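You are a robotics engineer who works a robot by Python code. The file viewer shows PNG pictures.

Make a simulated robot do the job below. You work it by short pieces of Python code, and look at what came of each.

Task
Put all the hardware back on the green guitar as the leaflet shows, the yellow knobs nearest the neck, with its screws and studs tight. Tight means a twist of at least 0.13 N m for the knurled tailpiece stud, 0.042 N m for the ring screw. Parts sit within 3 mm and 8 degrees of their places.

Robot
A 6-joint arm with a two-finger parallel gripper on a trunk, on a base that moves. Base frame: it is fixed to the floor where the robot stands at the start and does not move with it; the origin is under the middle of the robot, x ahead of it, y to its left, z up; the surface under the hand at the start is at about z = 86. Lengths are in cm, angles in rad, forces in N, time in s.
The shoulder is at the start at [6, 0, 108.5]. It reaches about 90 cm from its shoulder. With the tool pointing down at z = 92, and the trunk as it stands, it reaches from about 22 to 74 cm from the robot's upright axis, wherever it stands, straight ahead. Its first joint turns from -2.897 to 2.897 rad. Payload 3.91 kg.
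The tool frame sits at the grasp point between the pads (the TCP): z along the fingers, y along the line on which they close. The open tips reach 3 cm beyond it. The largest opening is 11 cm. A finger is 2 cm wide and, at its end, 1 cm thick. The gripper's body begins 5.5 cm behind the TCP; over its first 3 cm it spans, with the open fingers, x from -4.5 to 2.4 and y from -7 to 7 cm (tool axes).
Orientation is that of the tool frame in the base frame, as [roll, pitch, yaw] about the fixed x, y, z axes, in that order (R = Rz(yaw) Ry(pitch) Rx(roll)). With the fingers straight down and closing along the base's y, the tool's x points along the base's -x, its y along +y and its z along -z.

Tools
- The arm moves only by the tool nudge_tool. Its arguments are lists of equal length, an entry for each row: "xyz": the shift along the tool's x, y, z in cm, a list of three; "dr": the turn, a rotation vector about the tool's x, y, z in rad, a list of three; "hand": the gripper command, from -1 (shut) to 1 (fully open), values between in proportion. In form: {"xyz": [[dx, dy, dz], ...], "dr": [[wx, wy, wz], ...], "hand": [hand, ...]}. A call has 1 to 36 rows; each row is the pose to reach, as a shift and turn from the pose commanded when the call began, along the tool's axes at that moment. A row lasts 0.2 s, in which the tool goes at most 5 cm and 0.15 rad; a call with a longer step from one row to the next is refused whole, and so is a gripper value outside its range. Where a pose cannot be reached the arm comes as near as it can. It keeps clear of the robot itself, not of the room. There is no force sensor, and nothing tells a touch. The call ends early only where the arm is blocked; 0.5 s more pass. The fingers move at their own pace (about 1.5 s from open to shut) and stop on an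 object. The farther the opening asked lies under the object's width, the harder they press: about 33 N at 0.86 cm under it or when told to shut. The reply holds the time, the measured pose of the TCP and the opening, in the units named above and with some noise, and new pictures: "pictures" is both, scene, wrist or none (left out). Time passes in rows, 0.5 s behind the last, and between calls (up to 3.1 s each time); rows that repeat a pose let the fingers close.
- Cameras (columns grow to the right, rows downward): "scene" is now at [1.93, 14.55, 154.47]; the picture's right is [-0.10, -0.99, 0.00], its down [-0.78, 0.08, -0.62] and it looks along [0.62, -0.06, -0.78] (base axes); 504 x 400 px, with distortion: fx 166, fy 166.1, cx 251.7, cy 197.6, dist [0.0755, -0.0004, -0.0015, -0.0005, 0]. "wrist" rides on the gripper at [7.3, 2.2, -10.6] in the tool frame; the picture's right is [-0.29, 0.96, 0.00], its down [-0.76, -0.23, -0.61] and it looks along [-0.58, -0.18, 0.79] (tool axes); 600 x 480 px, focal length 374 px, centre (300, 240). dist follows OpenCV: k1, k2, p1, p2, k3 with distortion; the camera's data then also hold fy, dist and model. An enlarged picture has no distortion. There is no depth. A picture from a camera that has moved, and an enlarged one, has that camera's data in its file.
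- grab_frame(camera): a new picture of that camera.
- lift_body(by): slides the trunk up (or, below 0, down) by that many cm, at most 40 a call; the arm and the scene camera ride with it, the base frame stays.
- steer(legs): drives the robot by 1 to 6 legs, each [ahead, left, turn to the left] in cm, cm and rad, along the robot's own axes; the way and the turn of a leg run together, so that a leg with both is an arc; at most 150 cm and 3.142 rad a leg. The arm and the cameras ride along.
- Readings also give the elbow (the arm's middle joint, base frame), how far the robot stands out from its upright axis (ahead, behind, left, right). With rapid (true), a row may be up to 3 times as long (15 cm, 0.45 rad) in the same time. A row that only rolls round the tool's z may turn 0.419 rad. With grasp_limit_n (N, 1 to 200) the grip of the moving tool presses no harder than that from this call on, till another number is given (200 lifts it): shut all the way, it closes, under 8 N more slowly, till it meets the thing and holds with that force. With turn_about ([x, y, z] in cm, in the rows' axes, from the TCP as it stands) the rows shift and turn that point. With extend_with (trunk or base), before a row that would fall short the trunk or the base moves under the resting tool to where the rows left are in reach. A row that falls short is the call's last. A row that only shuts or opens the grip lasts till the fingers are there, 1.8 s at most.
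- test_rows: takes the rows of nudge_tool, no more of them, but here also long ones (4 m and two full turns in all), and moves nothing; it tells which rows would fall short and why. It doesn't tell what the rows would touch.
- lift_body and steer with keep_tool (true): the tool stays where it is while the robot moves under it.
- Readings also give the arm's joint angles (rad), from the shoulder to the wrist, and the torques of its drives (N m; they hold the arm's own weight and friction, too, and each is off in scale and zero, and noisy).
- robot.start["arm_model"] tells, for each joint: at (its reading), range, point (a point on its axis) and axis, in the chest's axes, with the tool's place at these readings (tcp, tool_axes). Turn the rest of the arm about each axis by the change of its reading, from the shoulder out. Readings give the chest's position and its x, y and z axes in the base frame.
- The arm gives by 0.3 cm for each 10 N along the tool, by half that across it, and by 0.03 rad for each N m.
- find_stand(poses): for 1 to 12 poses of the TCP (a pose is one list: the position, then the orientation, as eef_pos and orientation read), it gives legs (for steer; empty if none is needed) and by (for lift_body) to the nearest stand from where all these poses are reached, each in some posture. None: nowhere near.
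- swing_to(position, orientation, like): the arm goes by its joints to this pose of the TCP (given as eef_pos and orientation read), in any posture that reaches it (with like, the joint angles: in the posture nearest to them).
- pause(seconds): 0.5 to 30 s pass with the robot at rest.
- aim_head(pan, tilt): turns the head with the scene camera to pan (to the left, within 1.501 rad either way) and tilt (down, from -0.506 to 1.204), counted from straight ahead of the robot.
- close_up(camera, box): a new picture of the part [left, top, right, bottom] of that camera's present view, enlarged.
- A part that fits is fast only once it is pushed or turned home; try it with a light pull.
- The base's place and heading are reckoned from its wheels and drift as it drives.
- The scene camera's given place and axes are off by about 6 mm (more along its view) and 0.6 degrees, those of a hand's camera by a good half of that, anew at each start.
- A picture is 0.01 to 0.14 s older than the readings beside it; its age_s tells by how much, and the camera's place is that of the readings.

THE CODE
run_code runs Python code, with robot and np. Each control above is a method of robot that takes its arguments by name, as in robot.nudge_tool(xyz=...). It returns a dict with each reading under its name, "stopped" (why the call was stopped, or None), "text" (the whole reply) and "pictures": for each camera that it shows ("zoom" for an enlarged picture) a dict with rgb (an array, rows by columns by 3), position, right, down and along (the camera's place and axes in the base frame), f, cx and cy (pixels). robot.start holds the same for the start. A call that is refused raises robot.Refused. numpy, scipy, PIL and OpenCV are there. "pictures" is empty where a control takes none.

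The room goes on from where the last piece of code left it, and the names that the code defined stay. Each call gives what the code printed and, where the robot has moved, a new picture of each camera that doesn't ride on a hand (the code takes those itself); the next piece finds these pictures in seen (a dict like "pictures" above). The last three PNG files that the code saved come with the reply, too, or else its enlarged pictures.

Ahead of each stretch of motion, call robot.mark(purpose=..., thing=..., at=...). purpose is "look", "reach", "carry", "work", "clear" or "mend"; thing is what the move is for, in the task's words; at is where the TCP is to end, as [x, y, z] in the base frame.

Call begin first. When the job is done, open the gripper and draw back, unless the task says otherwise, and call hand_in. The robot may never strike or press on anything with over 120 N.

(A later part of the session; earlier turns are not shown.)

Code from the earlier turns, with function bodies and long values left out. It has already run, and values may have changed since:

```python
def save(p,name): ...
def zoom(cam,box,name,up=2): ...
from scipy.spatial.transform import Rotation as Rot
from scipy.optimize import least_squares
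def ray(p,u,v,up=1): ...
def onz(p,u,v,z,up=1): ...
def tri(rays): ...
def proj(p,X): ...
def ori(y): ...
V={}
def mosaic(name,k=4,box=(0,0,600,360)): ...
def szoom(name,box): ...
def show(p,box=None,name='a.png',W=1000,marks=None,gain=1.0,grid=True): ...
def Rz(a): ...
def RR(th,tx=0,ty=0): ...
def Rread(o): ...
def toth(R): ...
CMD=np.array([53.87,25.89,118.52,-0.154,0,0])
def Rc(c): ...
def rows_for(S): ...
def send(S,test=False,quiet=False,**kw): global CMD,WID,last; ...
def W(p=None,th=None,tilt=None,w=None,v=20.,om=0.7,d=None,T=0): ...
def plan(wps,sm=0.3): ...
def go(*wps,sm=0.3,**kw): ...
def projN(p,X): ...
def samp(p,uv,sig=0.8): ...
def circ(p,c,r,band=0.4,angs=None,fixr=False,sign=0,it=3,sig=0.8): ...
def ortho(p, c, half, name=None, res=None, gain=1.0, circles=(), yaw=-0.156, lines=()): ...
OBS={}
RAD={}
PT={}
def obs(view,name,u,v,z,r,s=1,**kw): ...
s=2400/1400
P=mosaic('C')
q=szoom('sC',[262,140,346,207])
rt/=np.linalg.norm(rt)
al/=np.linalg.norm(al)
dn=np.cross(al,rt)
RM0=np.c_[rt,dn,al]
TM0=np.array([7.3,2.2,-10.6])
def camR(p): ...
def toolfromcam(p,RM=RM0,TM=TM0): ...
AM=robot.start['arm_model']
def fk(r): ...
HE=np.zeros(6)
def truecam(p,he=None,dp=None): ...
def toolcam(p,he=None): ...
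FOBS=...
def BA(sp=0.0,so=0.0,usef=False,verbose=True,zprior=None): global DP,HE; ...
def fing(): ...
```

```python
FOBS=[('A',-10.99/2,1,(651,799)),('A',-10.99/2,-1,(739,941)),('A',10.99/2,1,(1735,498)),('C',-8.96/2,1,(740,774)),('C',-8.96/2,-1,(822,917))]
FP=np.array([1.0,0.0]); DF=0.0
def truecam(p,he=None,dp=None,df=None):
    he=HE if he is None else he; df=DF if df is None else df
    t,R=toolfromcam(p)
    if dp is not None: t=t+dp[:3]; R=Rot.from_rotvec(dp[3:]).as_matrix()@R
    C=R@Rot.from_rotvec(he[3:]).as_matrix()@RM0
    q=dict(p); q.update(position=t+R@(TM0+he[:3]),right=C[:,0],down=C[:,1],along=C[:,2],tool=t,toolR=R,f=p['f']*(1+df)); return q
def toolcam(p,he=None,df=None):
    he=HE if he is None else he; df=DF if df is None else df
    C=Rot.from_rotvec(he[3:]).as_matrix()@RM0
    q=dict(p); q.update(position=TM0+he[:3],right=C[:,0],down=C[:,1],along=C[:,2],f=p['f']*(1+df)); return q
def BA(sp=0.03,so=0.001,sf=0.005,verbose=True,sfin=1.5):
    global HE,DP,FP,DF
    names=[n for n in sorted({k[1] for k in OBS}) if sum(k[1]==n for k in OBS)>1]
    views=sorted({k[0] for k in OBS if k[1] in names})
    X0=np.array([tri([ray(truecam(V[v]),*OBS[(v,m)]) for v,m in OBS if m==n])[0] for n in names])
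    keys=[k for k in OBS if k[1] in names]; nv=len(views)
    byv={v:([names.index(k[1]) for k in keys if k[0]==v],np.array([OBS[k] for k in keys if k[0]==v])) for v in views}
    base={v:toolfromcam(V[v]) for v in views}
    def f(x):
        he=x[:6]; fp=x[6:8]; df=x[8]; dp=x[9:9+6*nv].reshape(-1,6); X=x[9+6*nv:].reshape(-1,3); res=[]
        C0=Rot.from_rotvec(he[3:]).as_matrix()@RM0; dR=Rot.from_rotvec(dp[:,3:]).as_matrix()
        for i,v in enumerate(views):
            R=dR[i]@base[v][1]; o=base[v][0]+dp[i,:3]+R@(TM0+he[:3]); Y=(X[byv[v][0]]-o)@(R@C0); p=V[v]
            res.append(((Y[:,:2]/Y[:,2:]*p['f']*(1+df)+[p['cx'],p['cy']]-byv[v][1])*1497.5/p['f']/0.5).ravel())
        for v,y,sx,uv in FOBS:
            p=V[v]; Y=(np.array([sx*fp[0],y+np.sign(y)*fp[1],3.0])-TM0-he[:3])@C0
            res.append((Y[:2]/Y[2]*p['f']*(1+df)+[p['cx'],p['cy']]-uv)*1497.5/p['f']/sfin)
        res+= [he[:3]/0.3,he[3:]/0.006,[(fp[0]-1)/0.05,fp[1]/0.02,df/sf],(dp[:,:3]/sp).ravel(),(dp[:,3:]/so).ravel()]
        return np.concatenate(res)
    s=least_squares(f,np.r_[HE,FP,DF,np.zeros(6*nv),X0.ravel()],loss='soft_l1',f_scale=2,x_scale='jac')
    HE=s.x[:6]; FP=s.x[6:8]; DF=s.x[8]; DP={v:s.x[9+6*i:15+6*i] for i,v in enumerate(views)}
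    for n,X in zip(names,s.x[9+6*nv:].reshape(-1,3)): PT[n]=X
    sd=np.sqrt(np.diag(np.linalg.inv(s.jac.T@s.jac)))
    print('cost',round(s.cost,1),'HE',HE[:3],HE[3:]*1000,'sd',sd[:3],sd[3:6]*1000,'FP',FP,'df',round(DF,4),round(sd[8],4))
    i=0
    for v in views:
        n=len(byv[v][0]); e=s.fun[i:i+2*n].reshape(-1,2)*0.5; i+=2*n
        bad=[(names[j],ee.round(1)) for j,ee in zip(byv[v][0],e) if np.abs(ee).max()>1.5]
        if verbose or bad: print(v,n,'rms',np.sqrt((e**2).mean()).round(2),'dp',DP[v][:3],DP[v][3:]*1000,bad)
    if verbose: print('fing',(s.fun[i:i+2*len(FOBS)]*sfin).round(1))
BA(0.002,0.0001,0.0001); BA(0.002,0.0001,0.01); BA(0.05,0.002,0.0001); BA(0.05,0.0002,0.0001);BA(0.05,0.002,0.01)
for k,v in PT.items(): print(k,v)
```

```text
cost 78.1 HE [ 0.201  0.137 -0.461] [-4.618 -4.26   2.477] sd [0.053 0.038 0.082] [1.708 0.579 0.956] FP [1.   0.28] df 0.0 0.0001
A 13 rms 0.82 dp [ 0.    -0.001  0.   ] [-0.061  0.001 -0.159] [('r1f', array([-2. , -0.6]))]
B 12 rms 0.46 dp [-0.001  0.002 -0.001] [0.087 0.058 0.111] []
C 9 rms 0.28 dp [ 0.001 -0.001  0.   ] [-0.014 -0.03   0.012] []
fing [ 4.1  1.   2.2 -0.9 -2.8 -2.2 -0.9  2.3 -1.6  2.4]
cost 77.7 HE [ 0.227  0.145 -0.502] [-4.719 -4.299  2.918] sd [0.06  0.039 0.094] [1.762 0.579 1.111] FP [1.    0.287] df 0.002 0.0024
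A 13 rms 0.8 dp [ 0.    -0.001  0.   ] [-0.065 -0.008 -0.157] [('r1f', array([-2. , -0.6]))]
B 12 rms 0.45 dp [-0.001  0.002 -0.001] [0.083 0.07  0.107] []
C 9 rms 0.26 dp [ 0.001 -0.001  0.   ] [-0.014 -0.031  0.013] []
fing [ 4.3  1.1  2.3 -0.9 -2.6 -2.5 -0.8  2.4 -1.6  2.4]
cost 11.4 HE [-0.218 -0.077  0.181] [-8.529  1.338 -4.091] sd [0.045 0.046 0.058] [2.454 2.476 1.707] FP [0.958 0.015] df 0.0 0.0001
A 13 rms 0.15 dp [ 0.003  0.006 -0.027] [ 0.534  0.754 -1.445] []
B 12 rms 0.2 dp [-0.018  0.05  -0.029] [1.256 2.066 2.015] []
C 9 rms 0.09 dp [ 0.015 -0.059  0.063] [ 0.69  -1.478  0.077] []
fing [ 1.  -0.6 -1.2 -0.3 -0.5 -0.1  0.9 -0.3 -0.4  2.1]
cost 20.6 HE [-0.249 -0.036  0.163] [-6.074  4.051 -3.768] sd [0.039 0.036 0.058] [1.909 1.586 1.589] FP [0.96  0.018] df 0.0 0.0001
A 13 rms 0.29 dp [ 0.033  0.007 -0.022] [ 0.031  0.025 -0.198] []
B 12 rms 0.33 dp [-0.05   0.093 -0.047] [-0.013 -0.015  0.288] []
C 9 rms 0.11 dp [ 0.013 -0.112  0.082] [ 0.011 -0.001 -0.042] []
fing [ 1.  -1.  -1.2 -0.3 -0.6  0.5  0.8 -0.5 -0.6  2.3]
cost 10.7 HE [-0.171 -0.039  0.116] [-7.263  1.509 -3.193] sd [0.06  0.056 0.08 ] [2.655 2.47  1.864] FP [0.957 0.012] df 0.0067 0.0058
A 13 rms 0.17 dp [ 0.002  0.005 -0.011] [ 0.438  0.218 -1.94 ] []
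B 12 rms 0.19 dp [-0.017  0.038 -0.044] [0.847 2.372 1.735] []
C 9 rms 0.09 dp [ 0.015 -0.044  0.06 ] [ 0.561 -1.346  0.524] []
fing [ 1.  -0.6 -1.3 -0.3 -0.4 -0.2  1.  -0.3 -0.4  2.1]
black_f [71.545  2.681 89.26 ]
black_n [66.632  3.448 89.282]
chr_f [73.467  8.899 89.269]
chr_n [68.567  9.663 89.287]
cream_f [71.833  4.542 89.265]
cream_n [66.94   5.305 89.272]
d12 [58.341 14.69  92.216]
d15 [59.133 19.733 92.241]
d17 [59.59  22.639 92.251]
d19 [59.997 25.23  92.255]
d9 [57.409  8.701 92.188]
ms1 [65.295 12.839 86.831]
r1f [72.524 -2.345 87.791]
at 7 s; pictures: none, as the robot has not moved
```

```python
def cam(v): return truecam(V[v],dp=DP.get(v))
YAW=-0.156
EU=np.array([np.cos(YAW),np.sin(YAW),0]); EV=np.array([-np.sin(YAW),np.cos(YAW),0]); EZ=np.array([0,0,1.])
def uvz(X): X=np.array(X); return np.array([X@EU,X@EV,X[2]])
def height(c,xy,u,v):
    o,d=ray(c,u,v); t=((np.array(xy[:2])-o[:2])@d[:2])/(d[:2]@d[:2]); return (o+t*d)
cA,cB,cC=cam('A'),cam('B'),cam('C')
print('tool C',cC['tool'],toth(cC['toolR']))
# body height from the cavity corner seen in A and B
X,e=tri([ray(cA,1536,244),ray(cB,1346*s,263*s)]); print('corner',X,e)
zb=X[2]
for n,uv in dict(n1=(1536,244),n2=(1710,190),n3=(1735,488),n4=(1579,531),b1=(1896,132),b2=(2085,73),b3=(2068,396),b4=(1901,442)).items(): print(n,onz(cA,*uv,zb),uvz(onz(cA,*uv,zb)))
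print('bottom',height(cA,onz(cA,2068,396,zb),2042,379),height(cA,onz(cA,1735,488,zb),1720,469))
for n in ('s1','s2','s3','s4','h1'): print(n,onz(cA,*OBS[('A',n)],zb),uvz(onz(cA,*OBS[('A',n)],zb)))
zc=np.mean([PT[k] for k in('black_f','black_n','cream_f','cream_n')],0); print(zc,uvz(zc))
ortho(cC,zc+[0,0,-0.02],(9,6),'a.png',res=0.015,gain=1.3)
ortho(cB,[70,5,86.7],(14,8),'b.png',res=0.022,gain=1.3)
```

```text
tool C [69.05   3.533 97.074] [ 1.413  0.006 -0.001]
corner [57.595 32.848 91.595] [0.009, 0.009]
n1 [57.586 32.845 91.595] [51.784 41.394 91.595]
n2 [58.203 36.725 91.595] [51.79  45.321 91.595]
n3 [65.211 35.621 91.595] [58.885 45.32  91.595]
n4 [64.588 31.741 91.595] [58.872 41.391 91.595]
b1 [58.831 40.713 91.595] [51.791 49.359 91.595]
b2 [59.443 44.606 91.595] [51.79  53.3   91.595]
b3 [66.467 43.482 91.595] [58.905 53.281 91.595]
b4 [65.845 39.61  91.595] [58.891 49.359 91.595]
bottom [66.469 43.481 90.197] [65.208 35.63  90.223]
s1 [66.816 41.432 91.595] [59.568 51.31  91.595]
s2 [58.472 42.76  91.595] [51.119 51.325 91.595]
s3 [65.57  33.577 91.595] [59.557 43.357 91.595]
s4 [57.234 34.895 91.595] [51.117 43.364 91.595]
h1 [66.968 45.848 91.595] [59.031 55.696 91.595]
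[69.238  3.994 89.27 ] [67.776 14.703 89.27 ]
at 7 s; pictures: a.png, b.png
```

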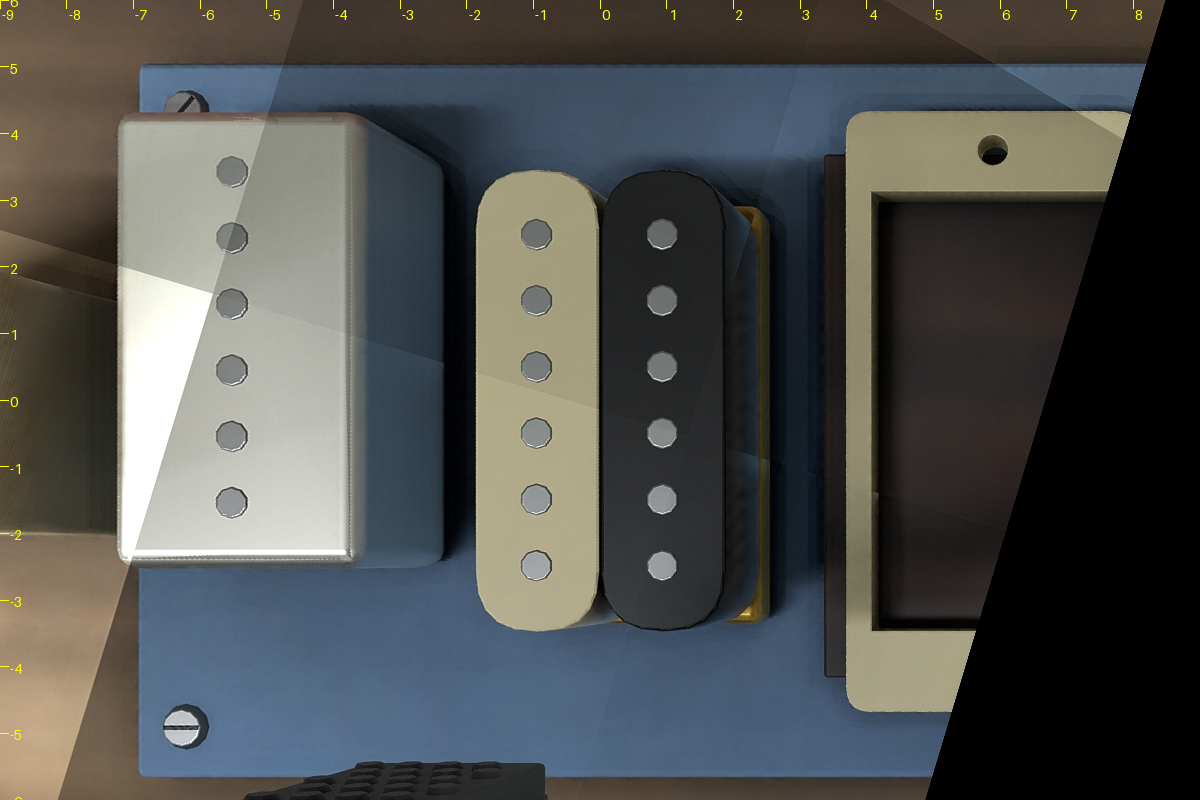

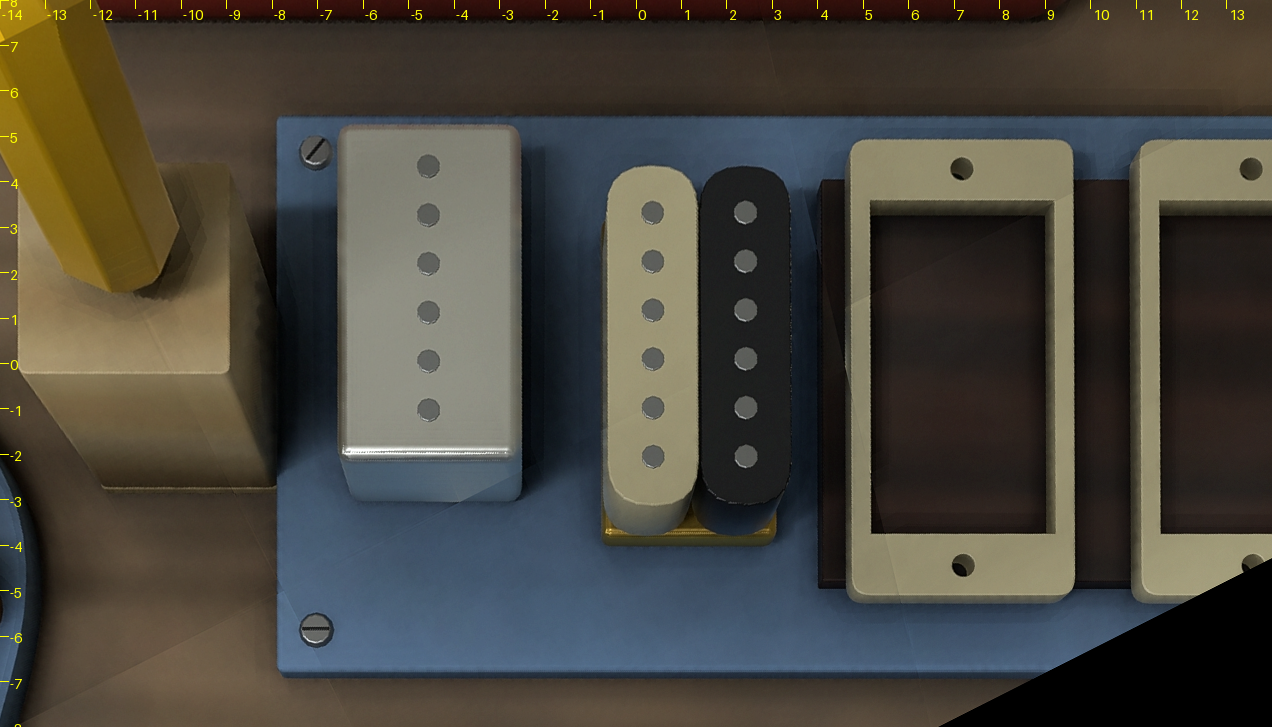

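```python
go(W([69.30,4.03,93.5],th=1.415,w=8.2,v=10),W([69.30,4.03,91.45],w=7.8,v=6))
send([np.r_[CMD,6.2]])
P=mosaic('D',box=(150,120,450,360)); show(P,None,'a.png',1200,gain=1.2)
```

```text
t 8.6 cmd [69.3    4.03  91.45   1.415  0.     0.   ] err [-0.12 -0.07  0.07] [-0.     0.001 -0.004] w 7.8 q [0.278, 0.925, 0.0, 1.216, 0.003, 0.997, -1.848] tq [-0.92, -17.9, 0.4, -6.04, 0.01, -0.04, 0.04] zc 108.5  
t 9.4 cmd [69.3    4.03  91.45   1.415  0.     0.   ] err [-0.13 -0.04  0.06] [-0.     0.002 -0.002] w 6.95 q [0.278, 0.927, 0.0, 1.216, 0.003, 0.997, -1.847] tq [-1.18, -19.13, 0.2, -6.22, -0.04, 0.16, 0.07] zc 108.5
at 9 s; pictures: scene, a.png
```

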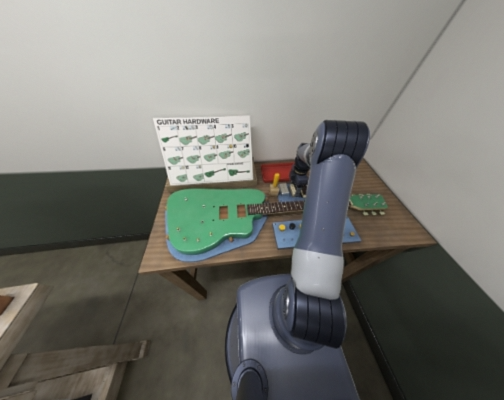

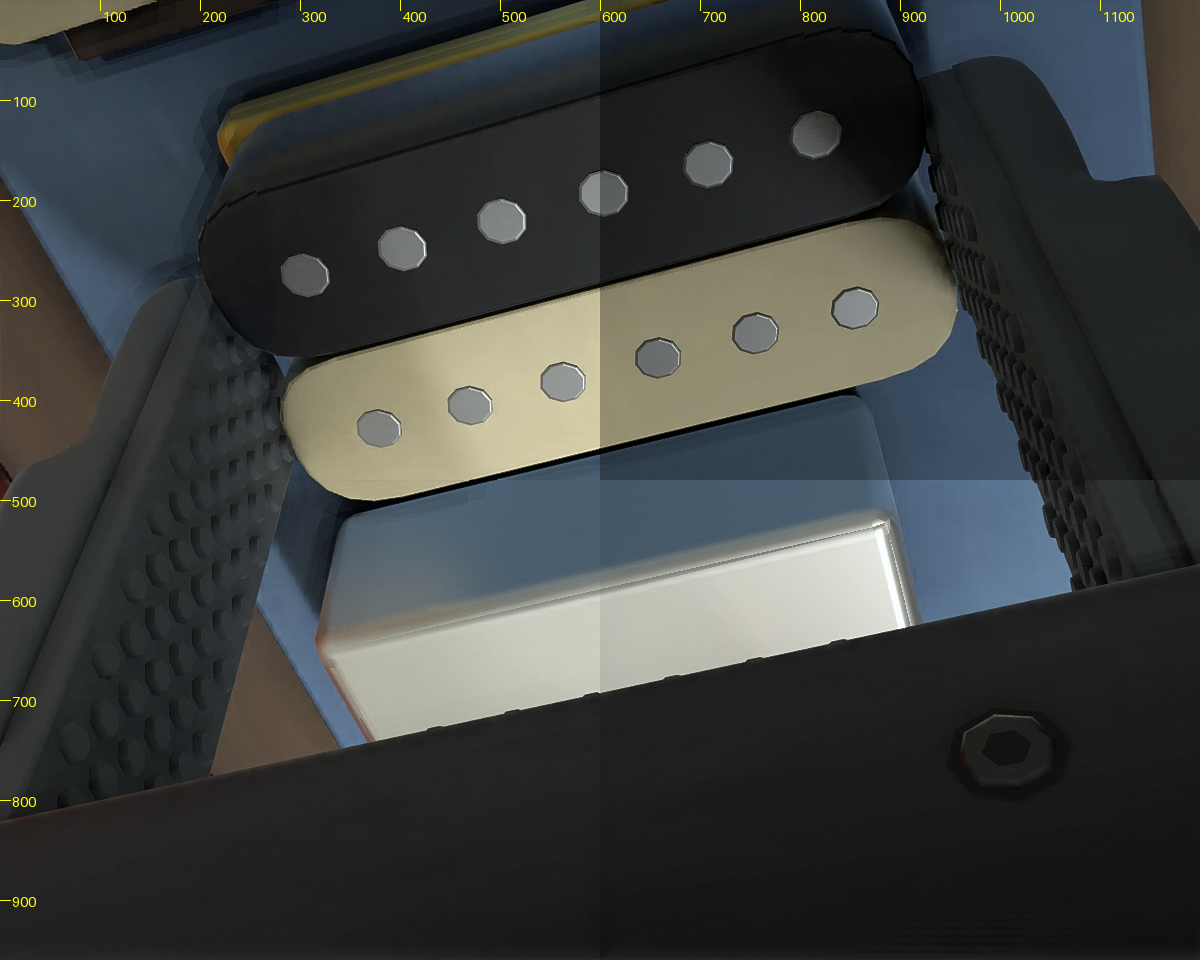

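```python
def X_(u,v,z): return u*EU+v*EV+z*EZ
def pnp(c,model,uv,x0):
    f=lambda x:(projN(c,Rot.from_rotvec(x[3:]).apply(model)+x[:3])-uv).ravel()
    s=least_squares(f,x0); return s.x,np.sqrt((s.fun**2).mean())
def fitpts(c,uvs,z,r,**kw):
    out=[]
    for u,v in uvs:
        X,rr,e=circ(c,onz(c,u,v,z),r,**kw); out.append(proj(c,X))
    return np.array(out)
tc=toolcam(V['D'])
uv=fitpts(tc,[(305,275),(402,248),(502,221),(603,193),(708,164),(815,134),(379,428),(470,405),(563,382),(658,357),(755,333),(855,308)],2.2,0.235)
model=np.array([[x,y,0] for x in(.95,-.95) for y in np.arange(-2.5,3,1)])
print(pnp(tc,model,uv,[0,0,2.2,0,0,0]))
t,R=toolfromcam(V['D']); print(t,toth(R))
BC=X_(55.345,51.322,91.6); NC=X_(55.335,43.358,91.6); print(BC,NC)
robot.mark(purpose='carry',thing='zebra pickup',at=[float(BC[0]),float(BC[1]),94.9])
wps=[W(d=[0,0,4],v=10),W([66,7,100],th=1.0,om=1.2),W([59,16,101],th=0.2,om=1.2),W([BC[0],BC[1],99.5],th=-1.727,om=1.2,v=20),W([BC[0],BC[1],97.3],v=6)]
S=plan(wps); print(len(S))
try: send(list(S))
except robot.Refused as e: print('refused',e)
```

```text
(array([ 0.067, -0.033,  2.28 ,  0.003,  0.009,  0.002]), np.float64(0.518347424625878))
[69.157  4.025 91.492] [ 1.412  0.003 -0.003]
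[62.647 42.1   91.6  ] [61.399 34.234 91.6  ]
19
refused row 4 steps farther than a row can; nothing moved
at 9 s; pictures: scene
```

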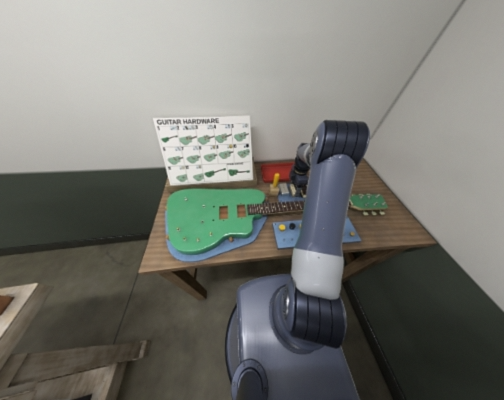

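```python
wps=[W(d=[0,0,4],v=10),W([66,7,100],th=1.0,om=.72),W([59,16,101],th=0.2,om=.72),W([BC[0],BC[1],99.5],th=-1.727,om=.72,v=20),W([BC[0],BC[1],97.3],v=6)]
go(*wps)
P=mosaic('E'); show(P,None,'a.png',1400,gain=1.2)
q=szoom('sE',[165,170,265,250]); show(q,None,'b.png',1008)
```

```text
t 16.0 cmd [62.647 42.1   97.3   -1.727  0.     0.   ] err [ 0.003 -0.03   0.14 ] [ 0.    -0.001  0.001] w 6.15 q [-0.504, 0.637, 0.0, 1.541, -0.002, 0.963, 2.077] tq [-0.51, -14.81, 0.32, -5.89, 0.07, 0.04, 0.0] zc 108.57
at 16 s; pictures: scene, a.png, b.png
```

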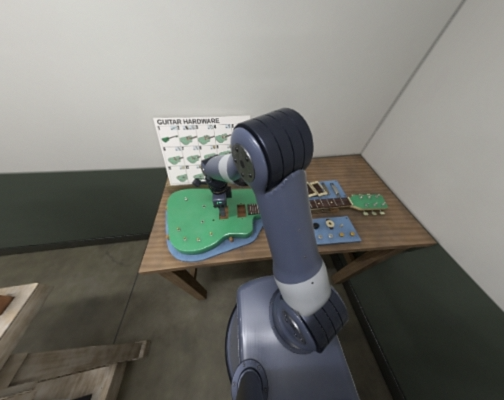

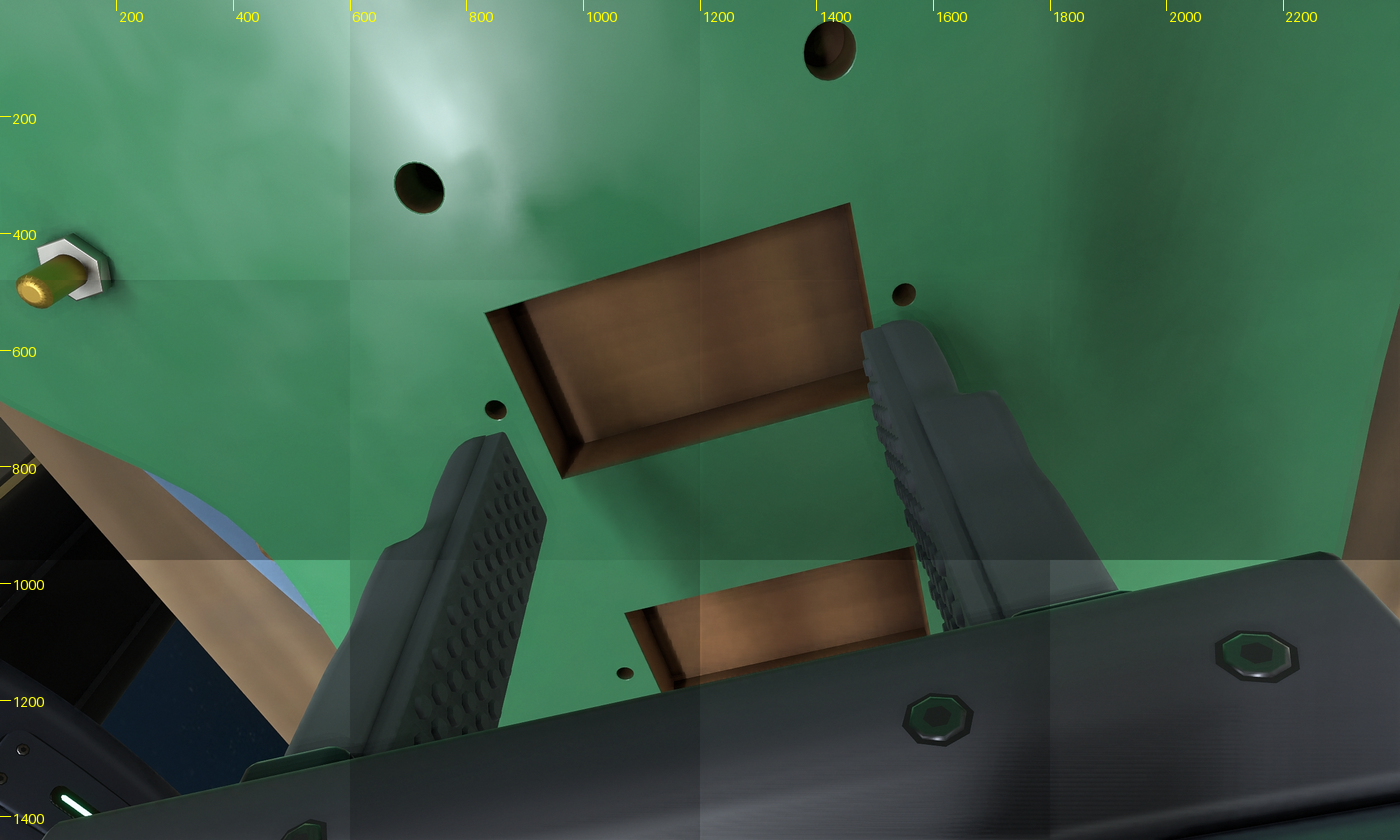

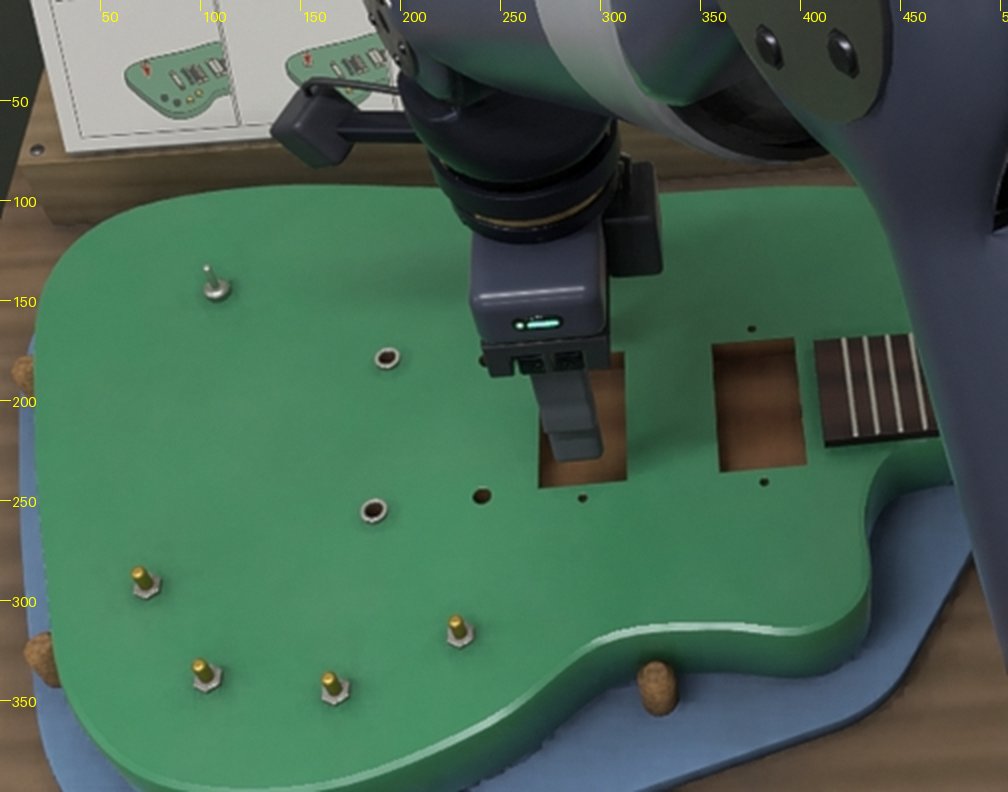

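```python
q=szoom('sE2',[280,150,400,245]); show(q,None,'a.png',1008)
q=szoom('sE3',[120,140,440,400]); show(q,None,'b.png',1008)
show(V['D'],(150,0,450,520),'c.png',600,gain=3)
```

```text
at 16 s; pictures: a.png, b.png, c.png
```

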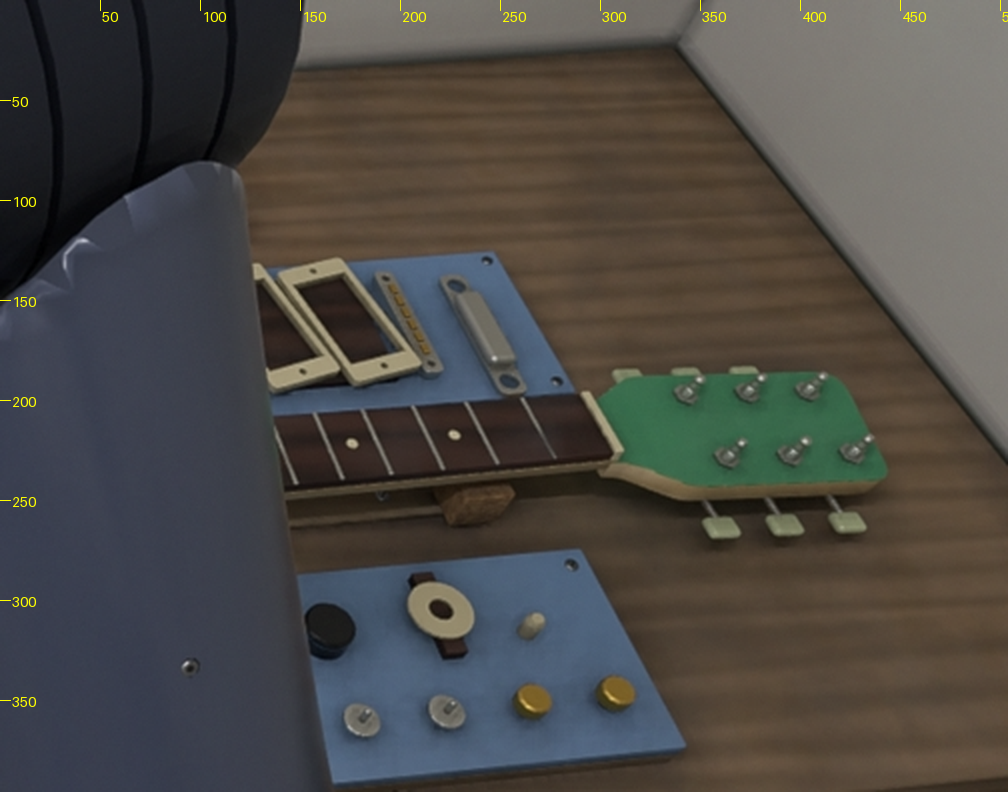

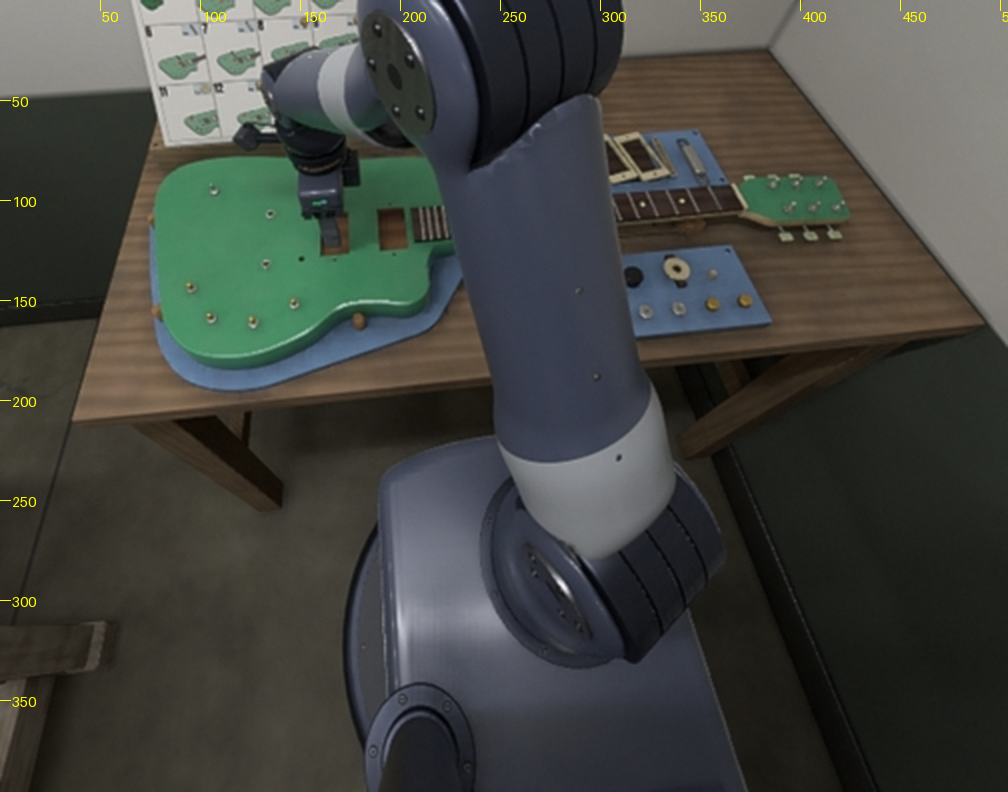

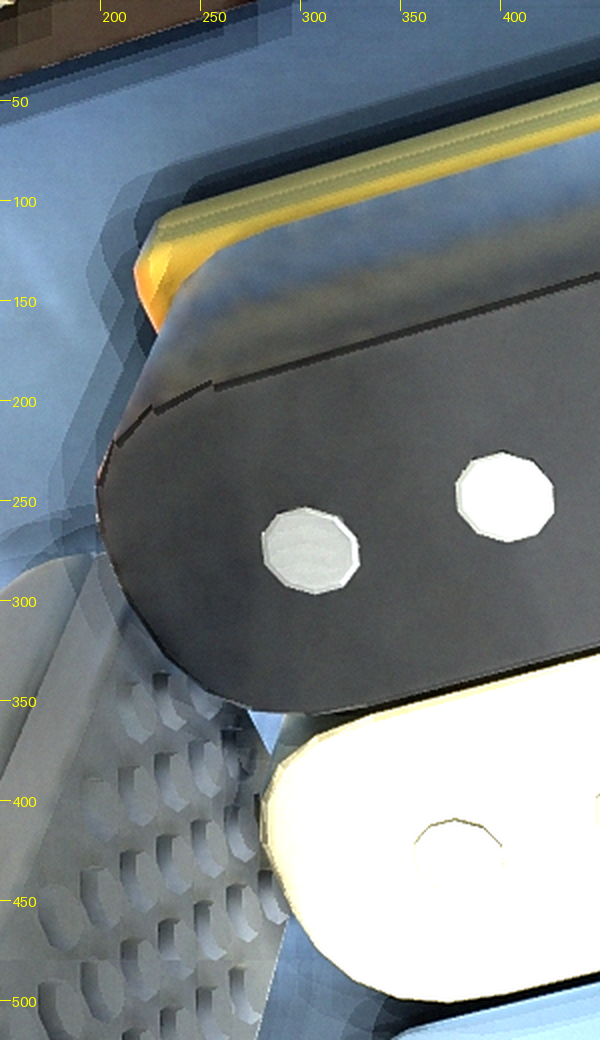

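```python
robot.mark(purpose='mend',thing='zebra pickup',at=[60,6,110])
go(W(d=[0,0,4],v=12,w=7),W([60,6,110],th=0.1,w=9.0,om=.72))
P=mosaic('F'); show(P,None,'a.png',1400,gain=1.2)
```

```text
t 20.2 cmd [ 60.    6.  110.    0.1   0.    0. ] err [-0.01  0.03 -0.02] [-0.004  0.     0.001] w 8.93 q [0.321, 0.454, 0.0, 1.391, 0.0, 1.299, -0.572] tq [-0.79, -13.11, 0.16, -7.17, 0.0, -0.05, 0.04] zc 108.49
at 20 s; pictures: scene, a.png
```

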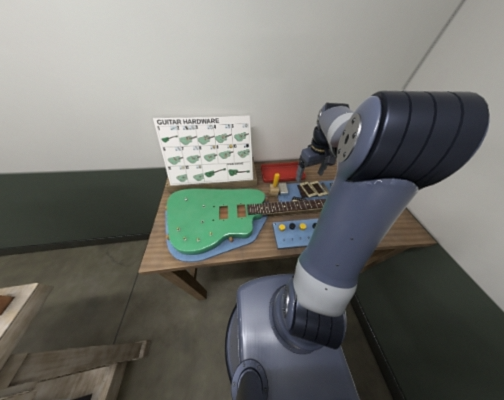

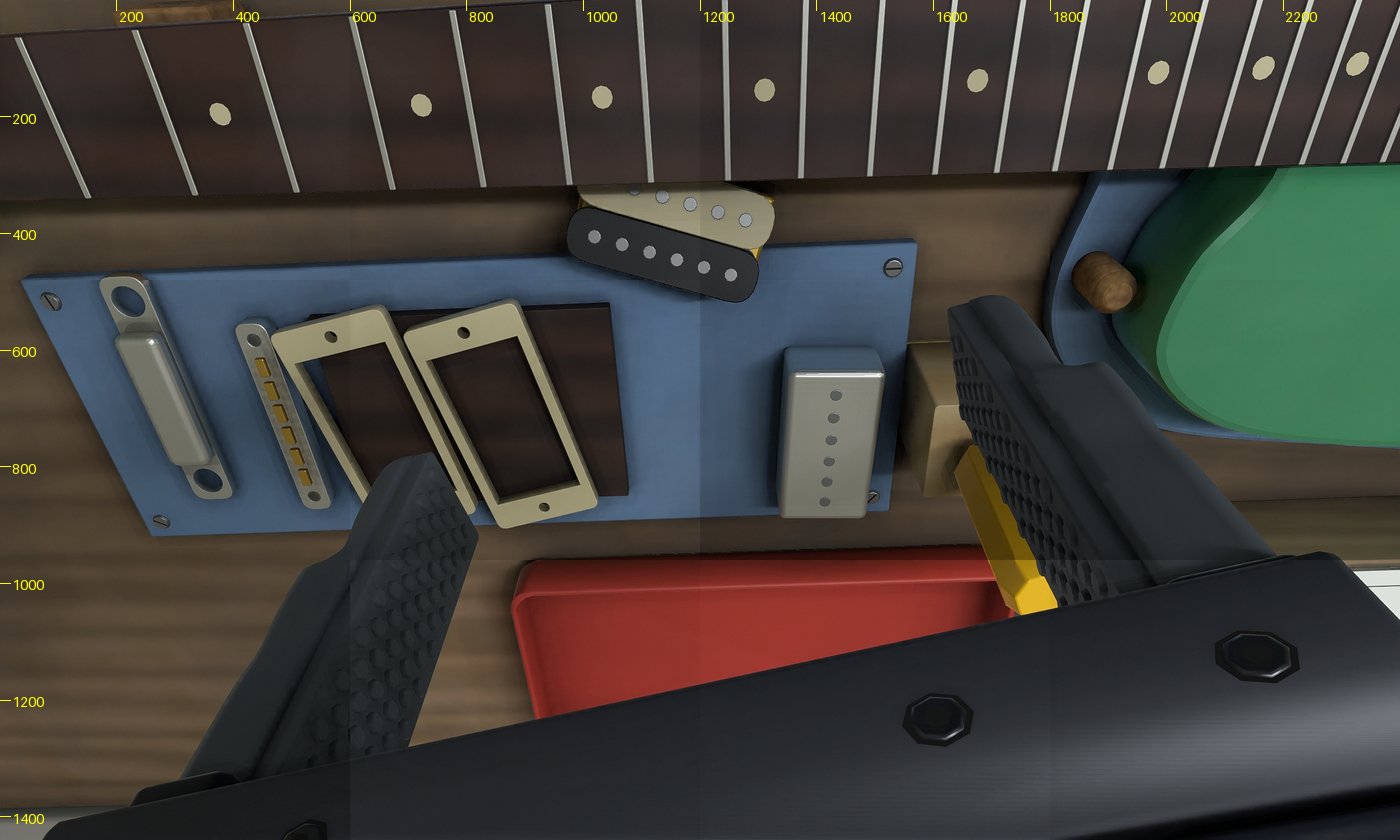

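```python
def cobs(view,name,u,v,z,r,s=1,quiet=False,**kw):
    p=cam(view); c,rr,e=circ(p,onz(p,u*s,v*s,z),r,**kw); OBS[(view,name)]=proj(p,c); RAD[name]=r
    if not quiet: print(view,name,uvz(c),round(rr,3),round(e,4))
for n,(u,v) in dict(d3=(220,114),d5=(421,105),d7=(602,97),d9=(764,90),d12=(977,80),d15=(1158,72),d17=(1263,68),d19=(1357,63)).items(): cobs('F',n,u,v,92.2,0.3,s)
for n,(u,v) in dict(chr_n=(836,395),chr_f=(824,501)).items(): cobs('F',n,u,v,89.27,0.24,s)
cobs('F','ms1',893,267,86.83,0.35,s);cobs('F','ms2',51,301,86.83,0.35,s);cobs('F','ms4',161,521,86.83,0.35,s); cobs('A','ms2',111,978,86.83,0.35)
cobs('F','brn',254,339,87.4,0.24,s);cobs('F','brf',314,496,87.4,0.24,s); cobs('A','brn',321,974,87.4,0.24)
for n,(u,v) in dict(s1=(904,294),s2=(495,410),s4=(625,673)).items(): cobs('E',n,u,v,91.6,0.22,s)
cobs('E','h1',830,50,91.6,0.42,s);cobs('E','h2',419,187,91.6,0.42,s)
for n,uv in dict(cb1=(485,313),cb2=(850,203),cb4=(562,478),cn2=(625,613),cn3=(914,547)).items(): OBS[('E',n)]=np.array(uv)*s
for n,uv in dict(cb1=(2085,73),cb2=(2068,396),cb4=(1896,132),cn2=(1710,190),cn3=(1735,488),cn1=(1536,244)).items(): OBS[('A',n)]=np.array(uv,float)
OBS[('B','cn1')]=np.array([1346,263])*s
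FOBS+=[('E',-6.15/2,1,(504*s,431*s)),('E',-6.15/2,-1,(548*s,519*s)),('E',6.15/2,1,(860*s,333*s))]
BA(0.04,0.0015,0.003)
for k,v in PT.items(): print(k,uvz(v))
cF=cam('F')
uv=fitpts(cF,np.array([(594,236),(622,244),(650,252),(677,259),(704,267),(730,274),(662,197),(690,204),(718,212),(745,220)])*s,89.2,0.235)
mdl=np.array([[.95,y,0] for y in np.arange(-2.5,3,1)]+[[-.95,y,0] for y in np.arange(-.5,3,1)])
x,e=pnp(cF,mdl,uv,[62,5,89,0,0,0.1]); print(x,e,uvz(x[:3]))
show(V['F'],(900,250,1400,600),'a.png',1000,gain=1.6)
q=szoom('sF',[262,170,330,224]); show(q,None,'b.png',1008)
```

```text
F d3 [55.472  1.589 92.2  ] 0.295 0.0031
F d5 [55.472  7.473 92.2  ] 0.295 0.0028
F d7 [55.471 12.721 92.2  ] 0.294 0.0018
F d9 [55.471 17.404 92.2  ] 0.294 0.003
F d12 [55.47  23.497 92.2  ] 0.295 0.003
F d15 [55.47  28.629 92.2  ] 0.294 0.0022
F d17 [55.471 31.592 92.2  ] 0.296 0.0023
F d19 [55.47  34.233 92.2  ] 0.295 0.0028
F chr_n [66.708 20.45  89.27 ] 0.236 0.0045
F chr_f [71.674 20.247 89.27 ] 0.238 0.006
F ms1 [62.688 22.744 86.83 ] 0.338 0.0091
F ms2 [ 62.625 -10.07   86.83 ] 0.386 0.0053
F ms4 [ 73.091 -10.032  86.83 ] 0.386 0.0085
A ms2 [62.408 -9.761 86.83 ] 0.388 0.0102
F brn [64.287 -2.409 87.4  ] 0.272 0.0028
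F brf [71.651 -2.262 87.4  ] 0.27 0.0034
A brn [64.096 -2.091 87.4  ] 0.265 0.0065
E s1 [59.395 51.424 91.6  ] 0.22 0.0009
E s2 [51.086 51.435 91.6  ] 0.219 0.0011
E s4 [51.09  43.631 91.6  ] 0.217 0.0014
E h1 [58.863 55.736 91.6  ] 0.416 0.0004
E h2 [51.614 55.75  91.6  ] 0.426 0.0025
cost 152.7 HE [-0.152  0.026 -0.014] [-3.647  5.289 -4.614] sd [0.046 0.031 0.065] [1.639 1.944 1.353] FP [0.975 0.062] df 0.0052 0.0026
A 28 rms 0.26 dp [-0.022  0.019  0.019] [-1.804 -1.517 -1.616] []
B 13 rms 0.32 dp [-0.029  0.024 -0.067] [0.66  0.909 2.47 ] []
C 9 rms 0.23 dp [-0.033 -0.072  0.108] [ 0.206 -0.705  1.434] []
E 9 rms 0.11 dp [ 0.049 -0.004  0.037] [-0.149 -0.343  0.882] []
F 13 rms 3.29 dp [ 0.043  0.016 -0.111] [ 0.553  5.077 -0.446] [('chr_n', array([-12.7,  -8.6])), ('chr_f', array([-2.9, -5.9]))]
fing [ 1.1 -2.  -0.9 -0.2 -1.   1.9  0.1 -1.2 -1.   2.8  1.1 -0.4 -0.8  0.2 -0.2  0.4]
black_f [70.205 13.638 89.429]
black_n [65.228 13.62  89.443]
chr_f [71.13  20.098 89.41 ]
chr_n [66.164 20.078 89.421]
cream_f [70.197 15.524 89.423]
cream_n [65.239 15.504 89.423]
d12 [55.27  23.442 92.279]
d15 [55.263 28.563 92.254]
d17 [55.259 31.518 92.239]
d19 [55.256 34.154 92.225]
d9 [55.277 17.363 92.309]
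ms1 [62.423 22.678 86.931]
r1f [71.969  8.817 87.987]
brn [64.109 -2.489 87.433]
cb1 [51.674 53.333 91.391]
cb2 [58.833 53.333 91.379]
cb4 [51.687 49.392 91.348]
cn1 [51.674 41.339 91.497]
cn2 [51.709 45.317 91.354]
cn3 [58.84  45.323 91.388]
d3 [55.287  1.59  92.403]
d5 [55.281  7.456 92.374]
d7 [55.278 12.688 92.338]
h1 [58.962 55.772 91.352]
ms2 [ 62.363 -10.008  87.117]
s1 [59.516 51.36  91.361]
s2 [51.001 51.352 91.386]
s4 [51.025 43.347 91.352]
[61.507  4.768 88.835  0.017 -0.205 -0.452] 0.041242765370568264 [60.019 14.267 88.835]
at 20 s; pictures: a.png, b.png
```

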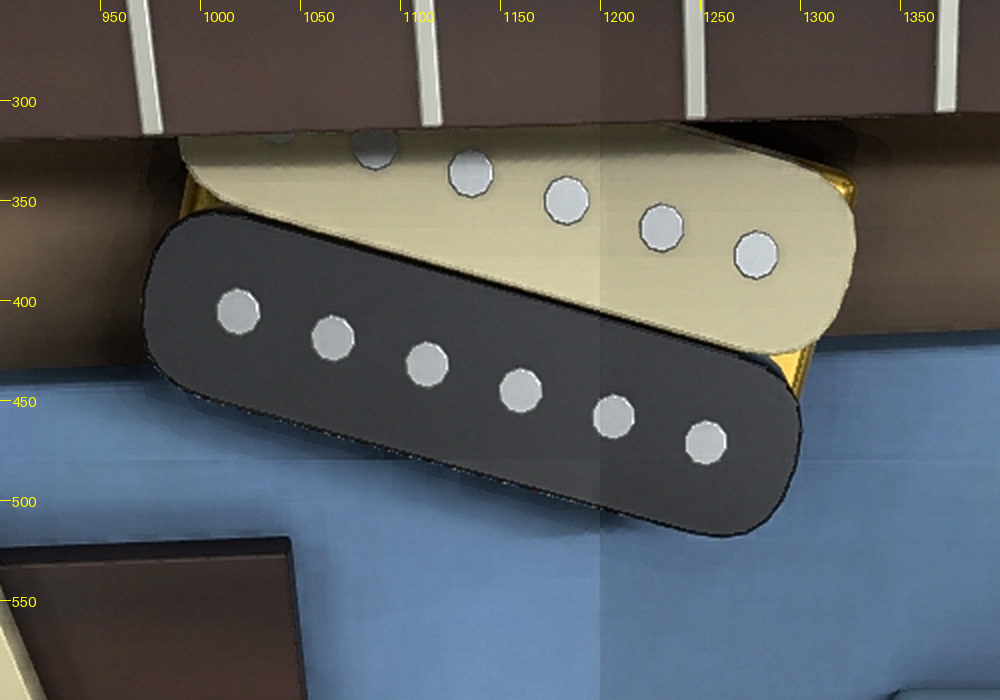

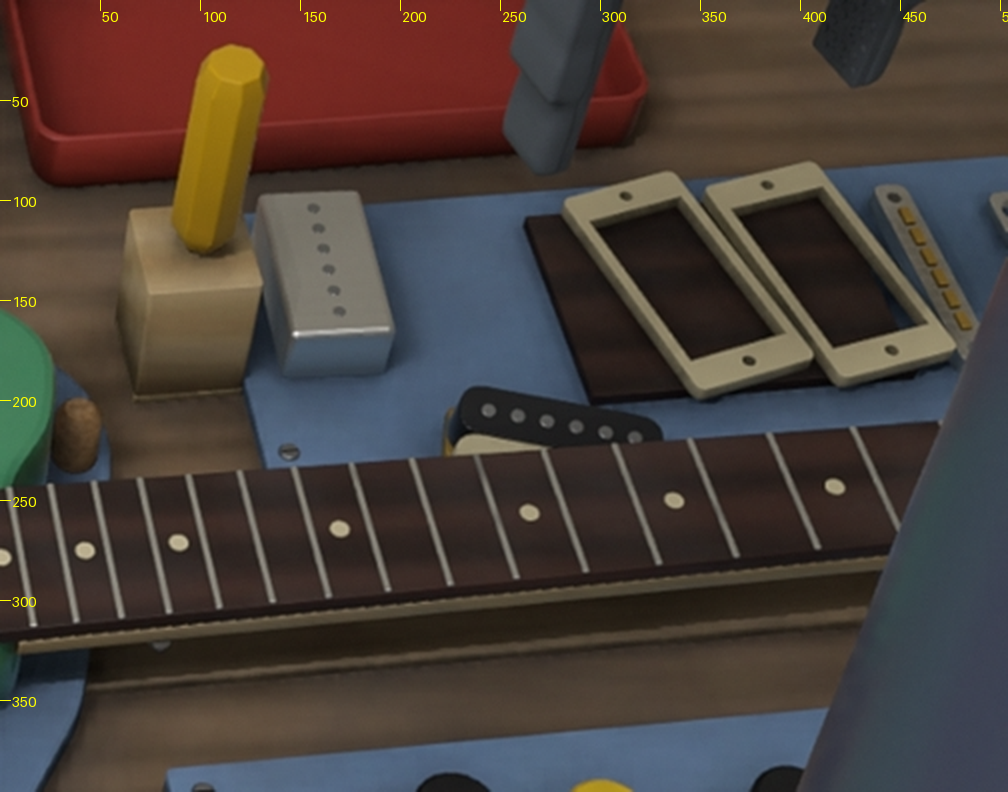

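```python
print(repr(np.full(15,6.2).mean()), repr(np.full(15,6.2).mean()/5.5-1), repr(6.2/5.5-1), [repr(x) for x in S[:3,6]], repr(S[-1,6]))
for n in('chr_n','chr_f'): OBS[('F',n+'2')]=OBS.pop(('F',n))
BA(0.04,0.0015,0.003)
for k,v in PT.items(): print(k,uvz(v))
cF=cam('F')
x,e=pnp(cF,mdl*0.994,uv,[62,5,89,0,0,0.1]); print(x,e,uvz(x[:3]))
ortho(cF,X_(62,12,92.3),(12,7),'a.png',res=0.02,gain=1.5)
ortho(cF,X_(64,10,87.9),(14,10),'b.png',res=0.025,gain=1.5)
```

```text
np.float64(6.200000000000001) np.float64(0.12727272727272743) 0.1272727272727272 ['np.float64(6.200000000000001)', 'np.float64(6.200000000000001)', 'np.float64(6.200000000000001)'] np.float64(6.2)
cost 25.9 HE [-0.154  0.003  0.021] [-4.563  3.784 -4.894] sd [0.044 0.03  0.063] [1.515 1.817 1.303] FP [0.976 0.066] df 0.0015 0.0021
A 28 rms 0.2 dp [-0.001 -0.006 -0.031] [-0.997 -0.943 -1.482] []
B 13 rms 0.14 dp [-0.014  0.025 -0.035] [0.974 1.7   2.001] []
C 9 rms 0.11 dp [-0.004 -0.086  0.073] [ 0.541 -0.726  0.386] []
E 9 rms 0.12 dp [0.03  0.014 0.043] [ 0.074 -0.205  0.849] []
F 11 rms 0.15 dp [-0.01   0.028 -0.034] [-0.502  2.134  0.37 ] []
fing [ 1.3 -1.9 -0.6 -0.2 -1.   1.8  0.1 -1.1 -0.8  2.8  1.  -0.2 -0.8  0.2  0.1  0.3]
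black_f [70.238 13.633 89.382]
black_n [65.249 13.62  89.396]
chr_f [71.169 20.107 89.362]
chr_n [66.186 20.091 89.374]
cream_f [70.232 15.524 89.376]
cream_n [65.261 15.509 89.376]
d12 [55.26  23.475 92.297]
d15 [55.247 28.603 92.299]
d17 [55.239 31.559 92.299]
d19 [55.232 34.193 92.298]
d9 [55.284 17.379 92.278]
ms1 [62.442 22.717 86.901]
r1f [71.992  8.804 87.949]
brn [64.266 -2.689 87.191]
cb1 [51.666 53.365 91.442]
cb2 [58.811 53.37  91.453]
cb4 [51.676 49.427 91.394]
cn1 [51.648 41.365 91.612]
cn2 [51.697 45.351 91.402]
cn3 [58.825 45.363 91.446]
d3 [55.334  1.457 92.221]
d5 [55.311  7.401 92.259]
d7 [55.294 12.678 92.274]
h1 [58.936 55.803 91.44 ]
ms2 [ 62.569 -10.423  86.7  ]
s1 [59.495 51.401 91.428]
s2 [50.992 51.386 91.432]
s4 [51.012 43.38  91.401]
[61.448  4.802 89.172  0.018 -0.204 -0.451] 0.04322497723819144 [59.955 14.291 89.172]
at 20 s; pictures: a.png, b.png
```

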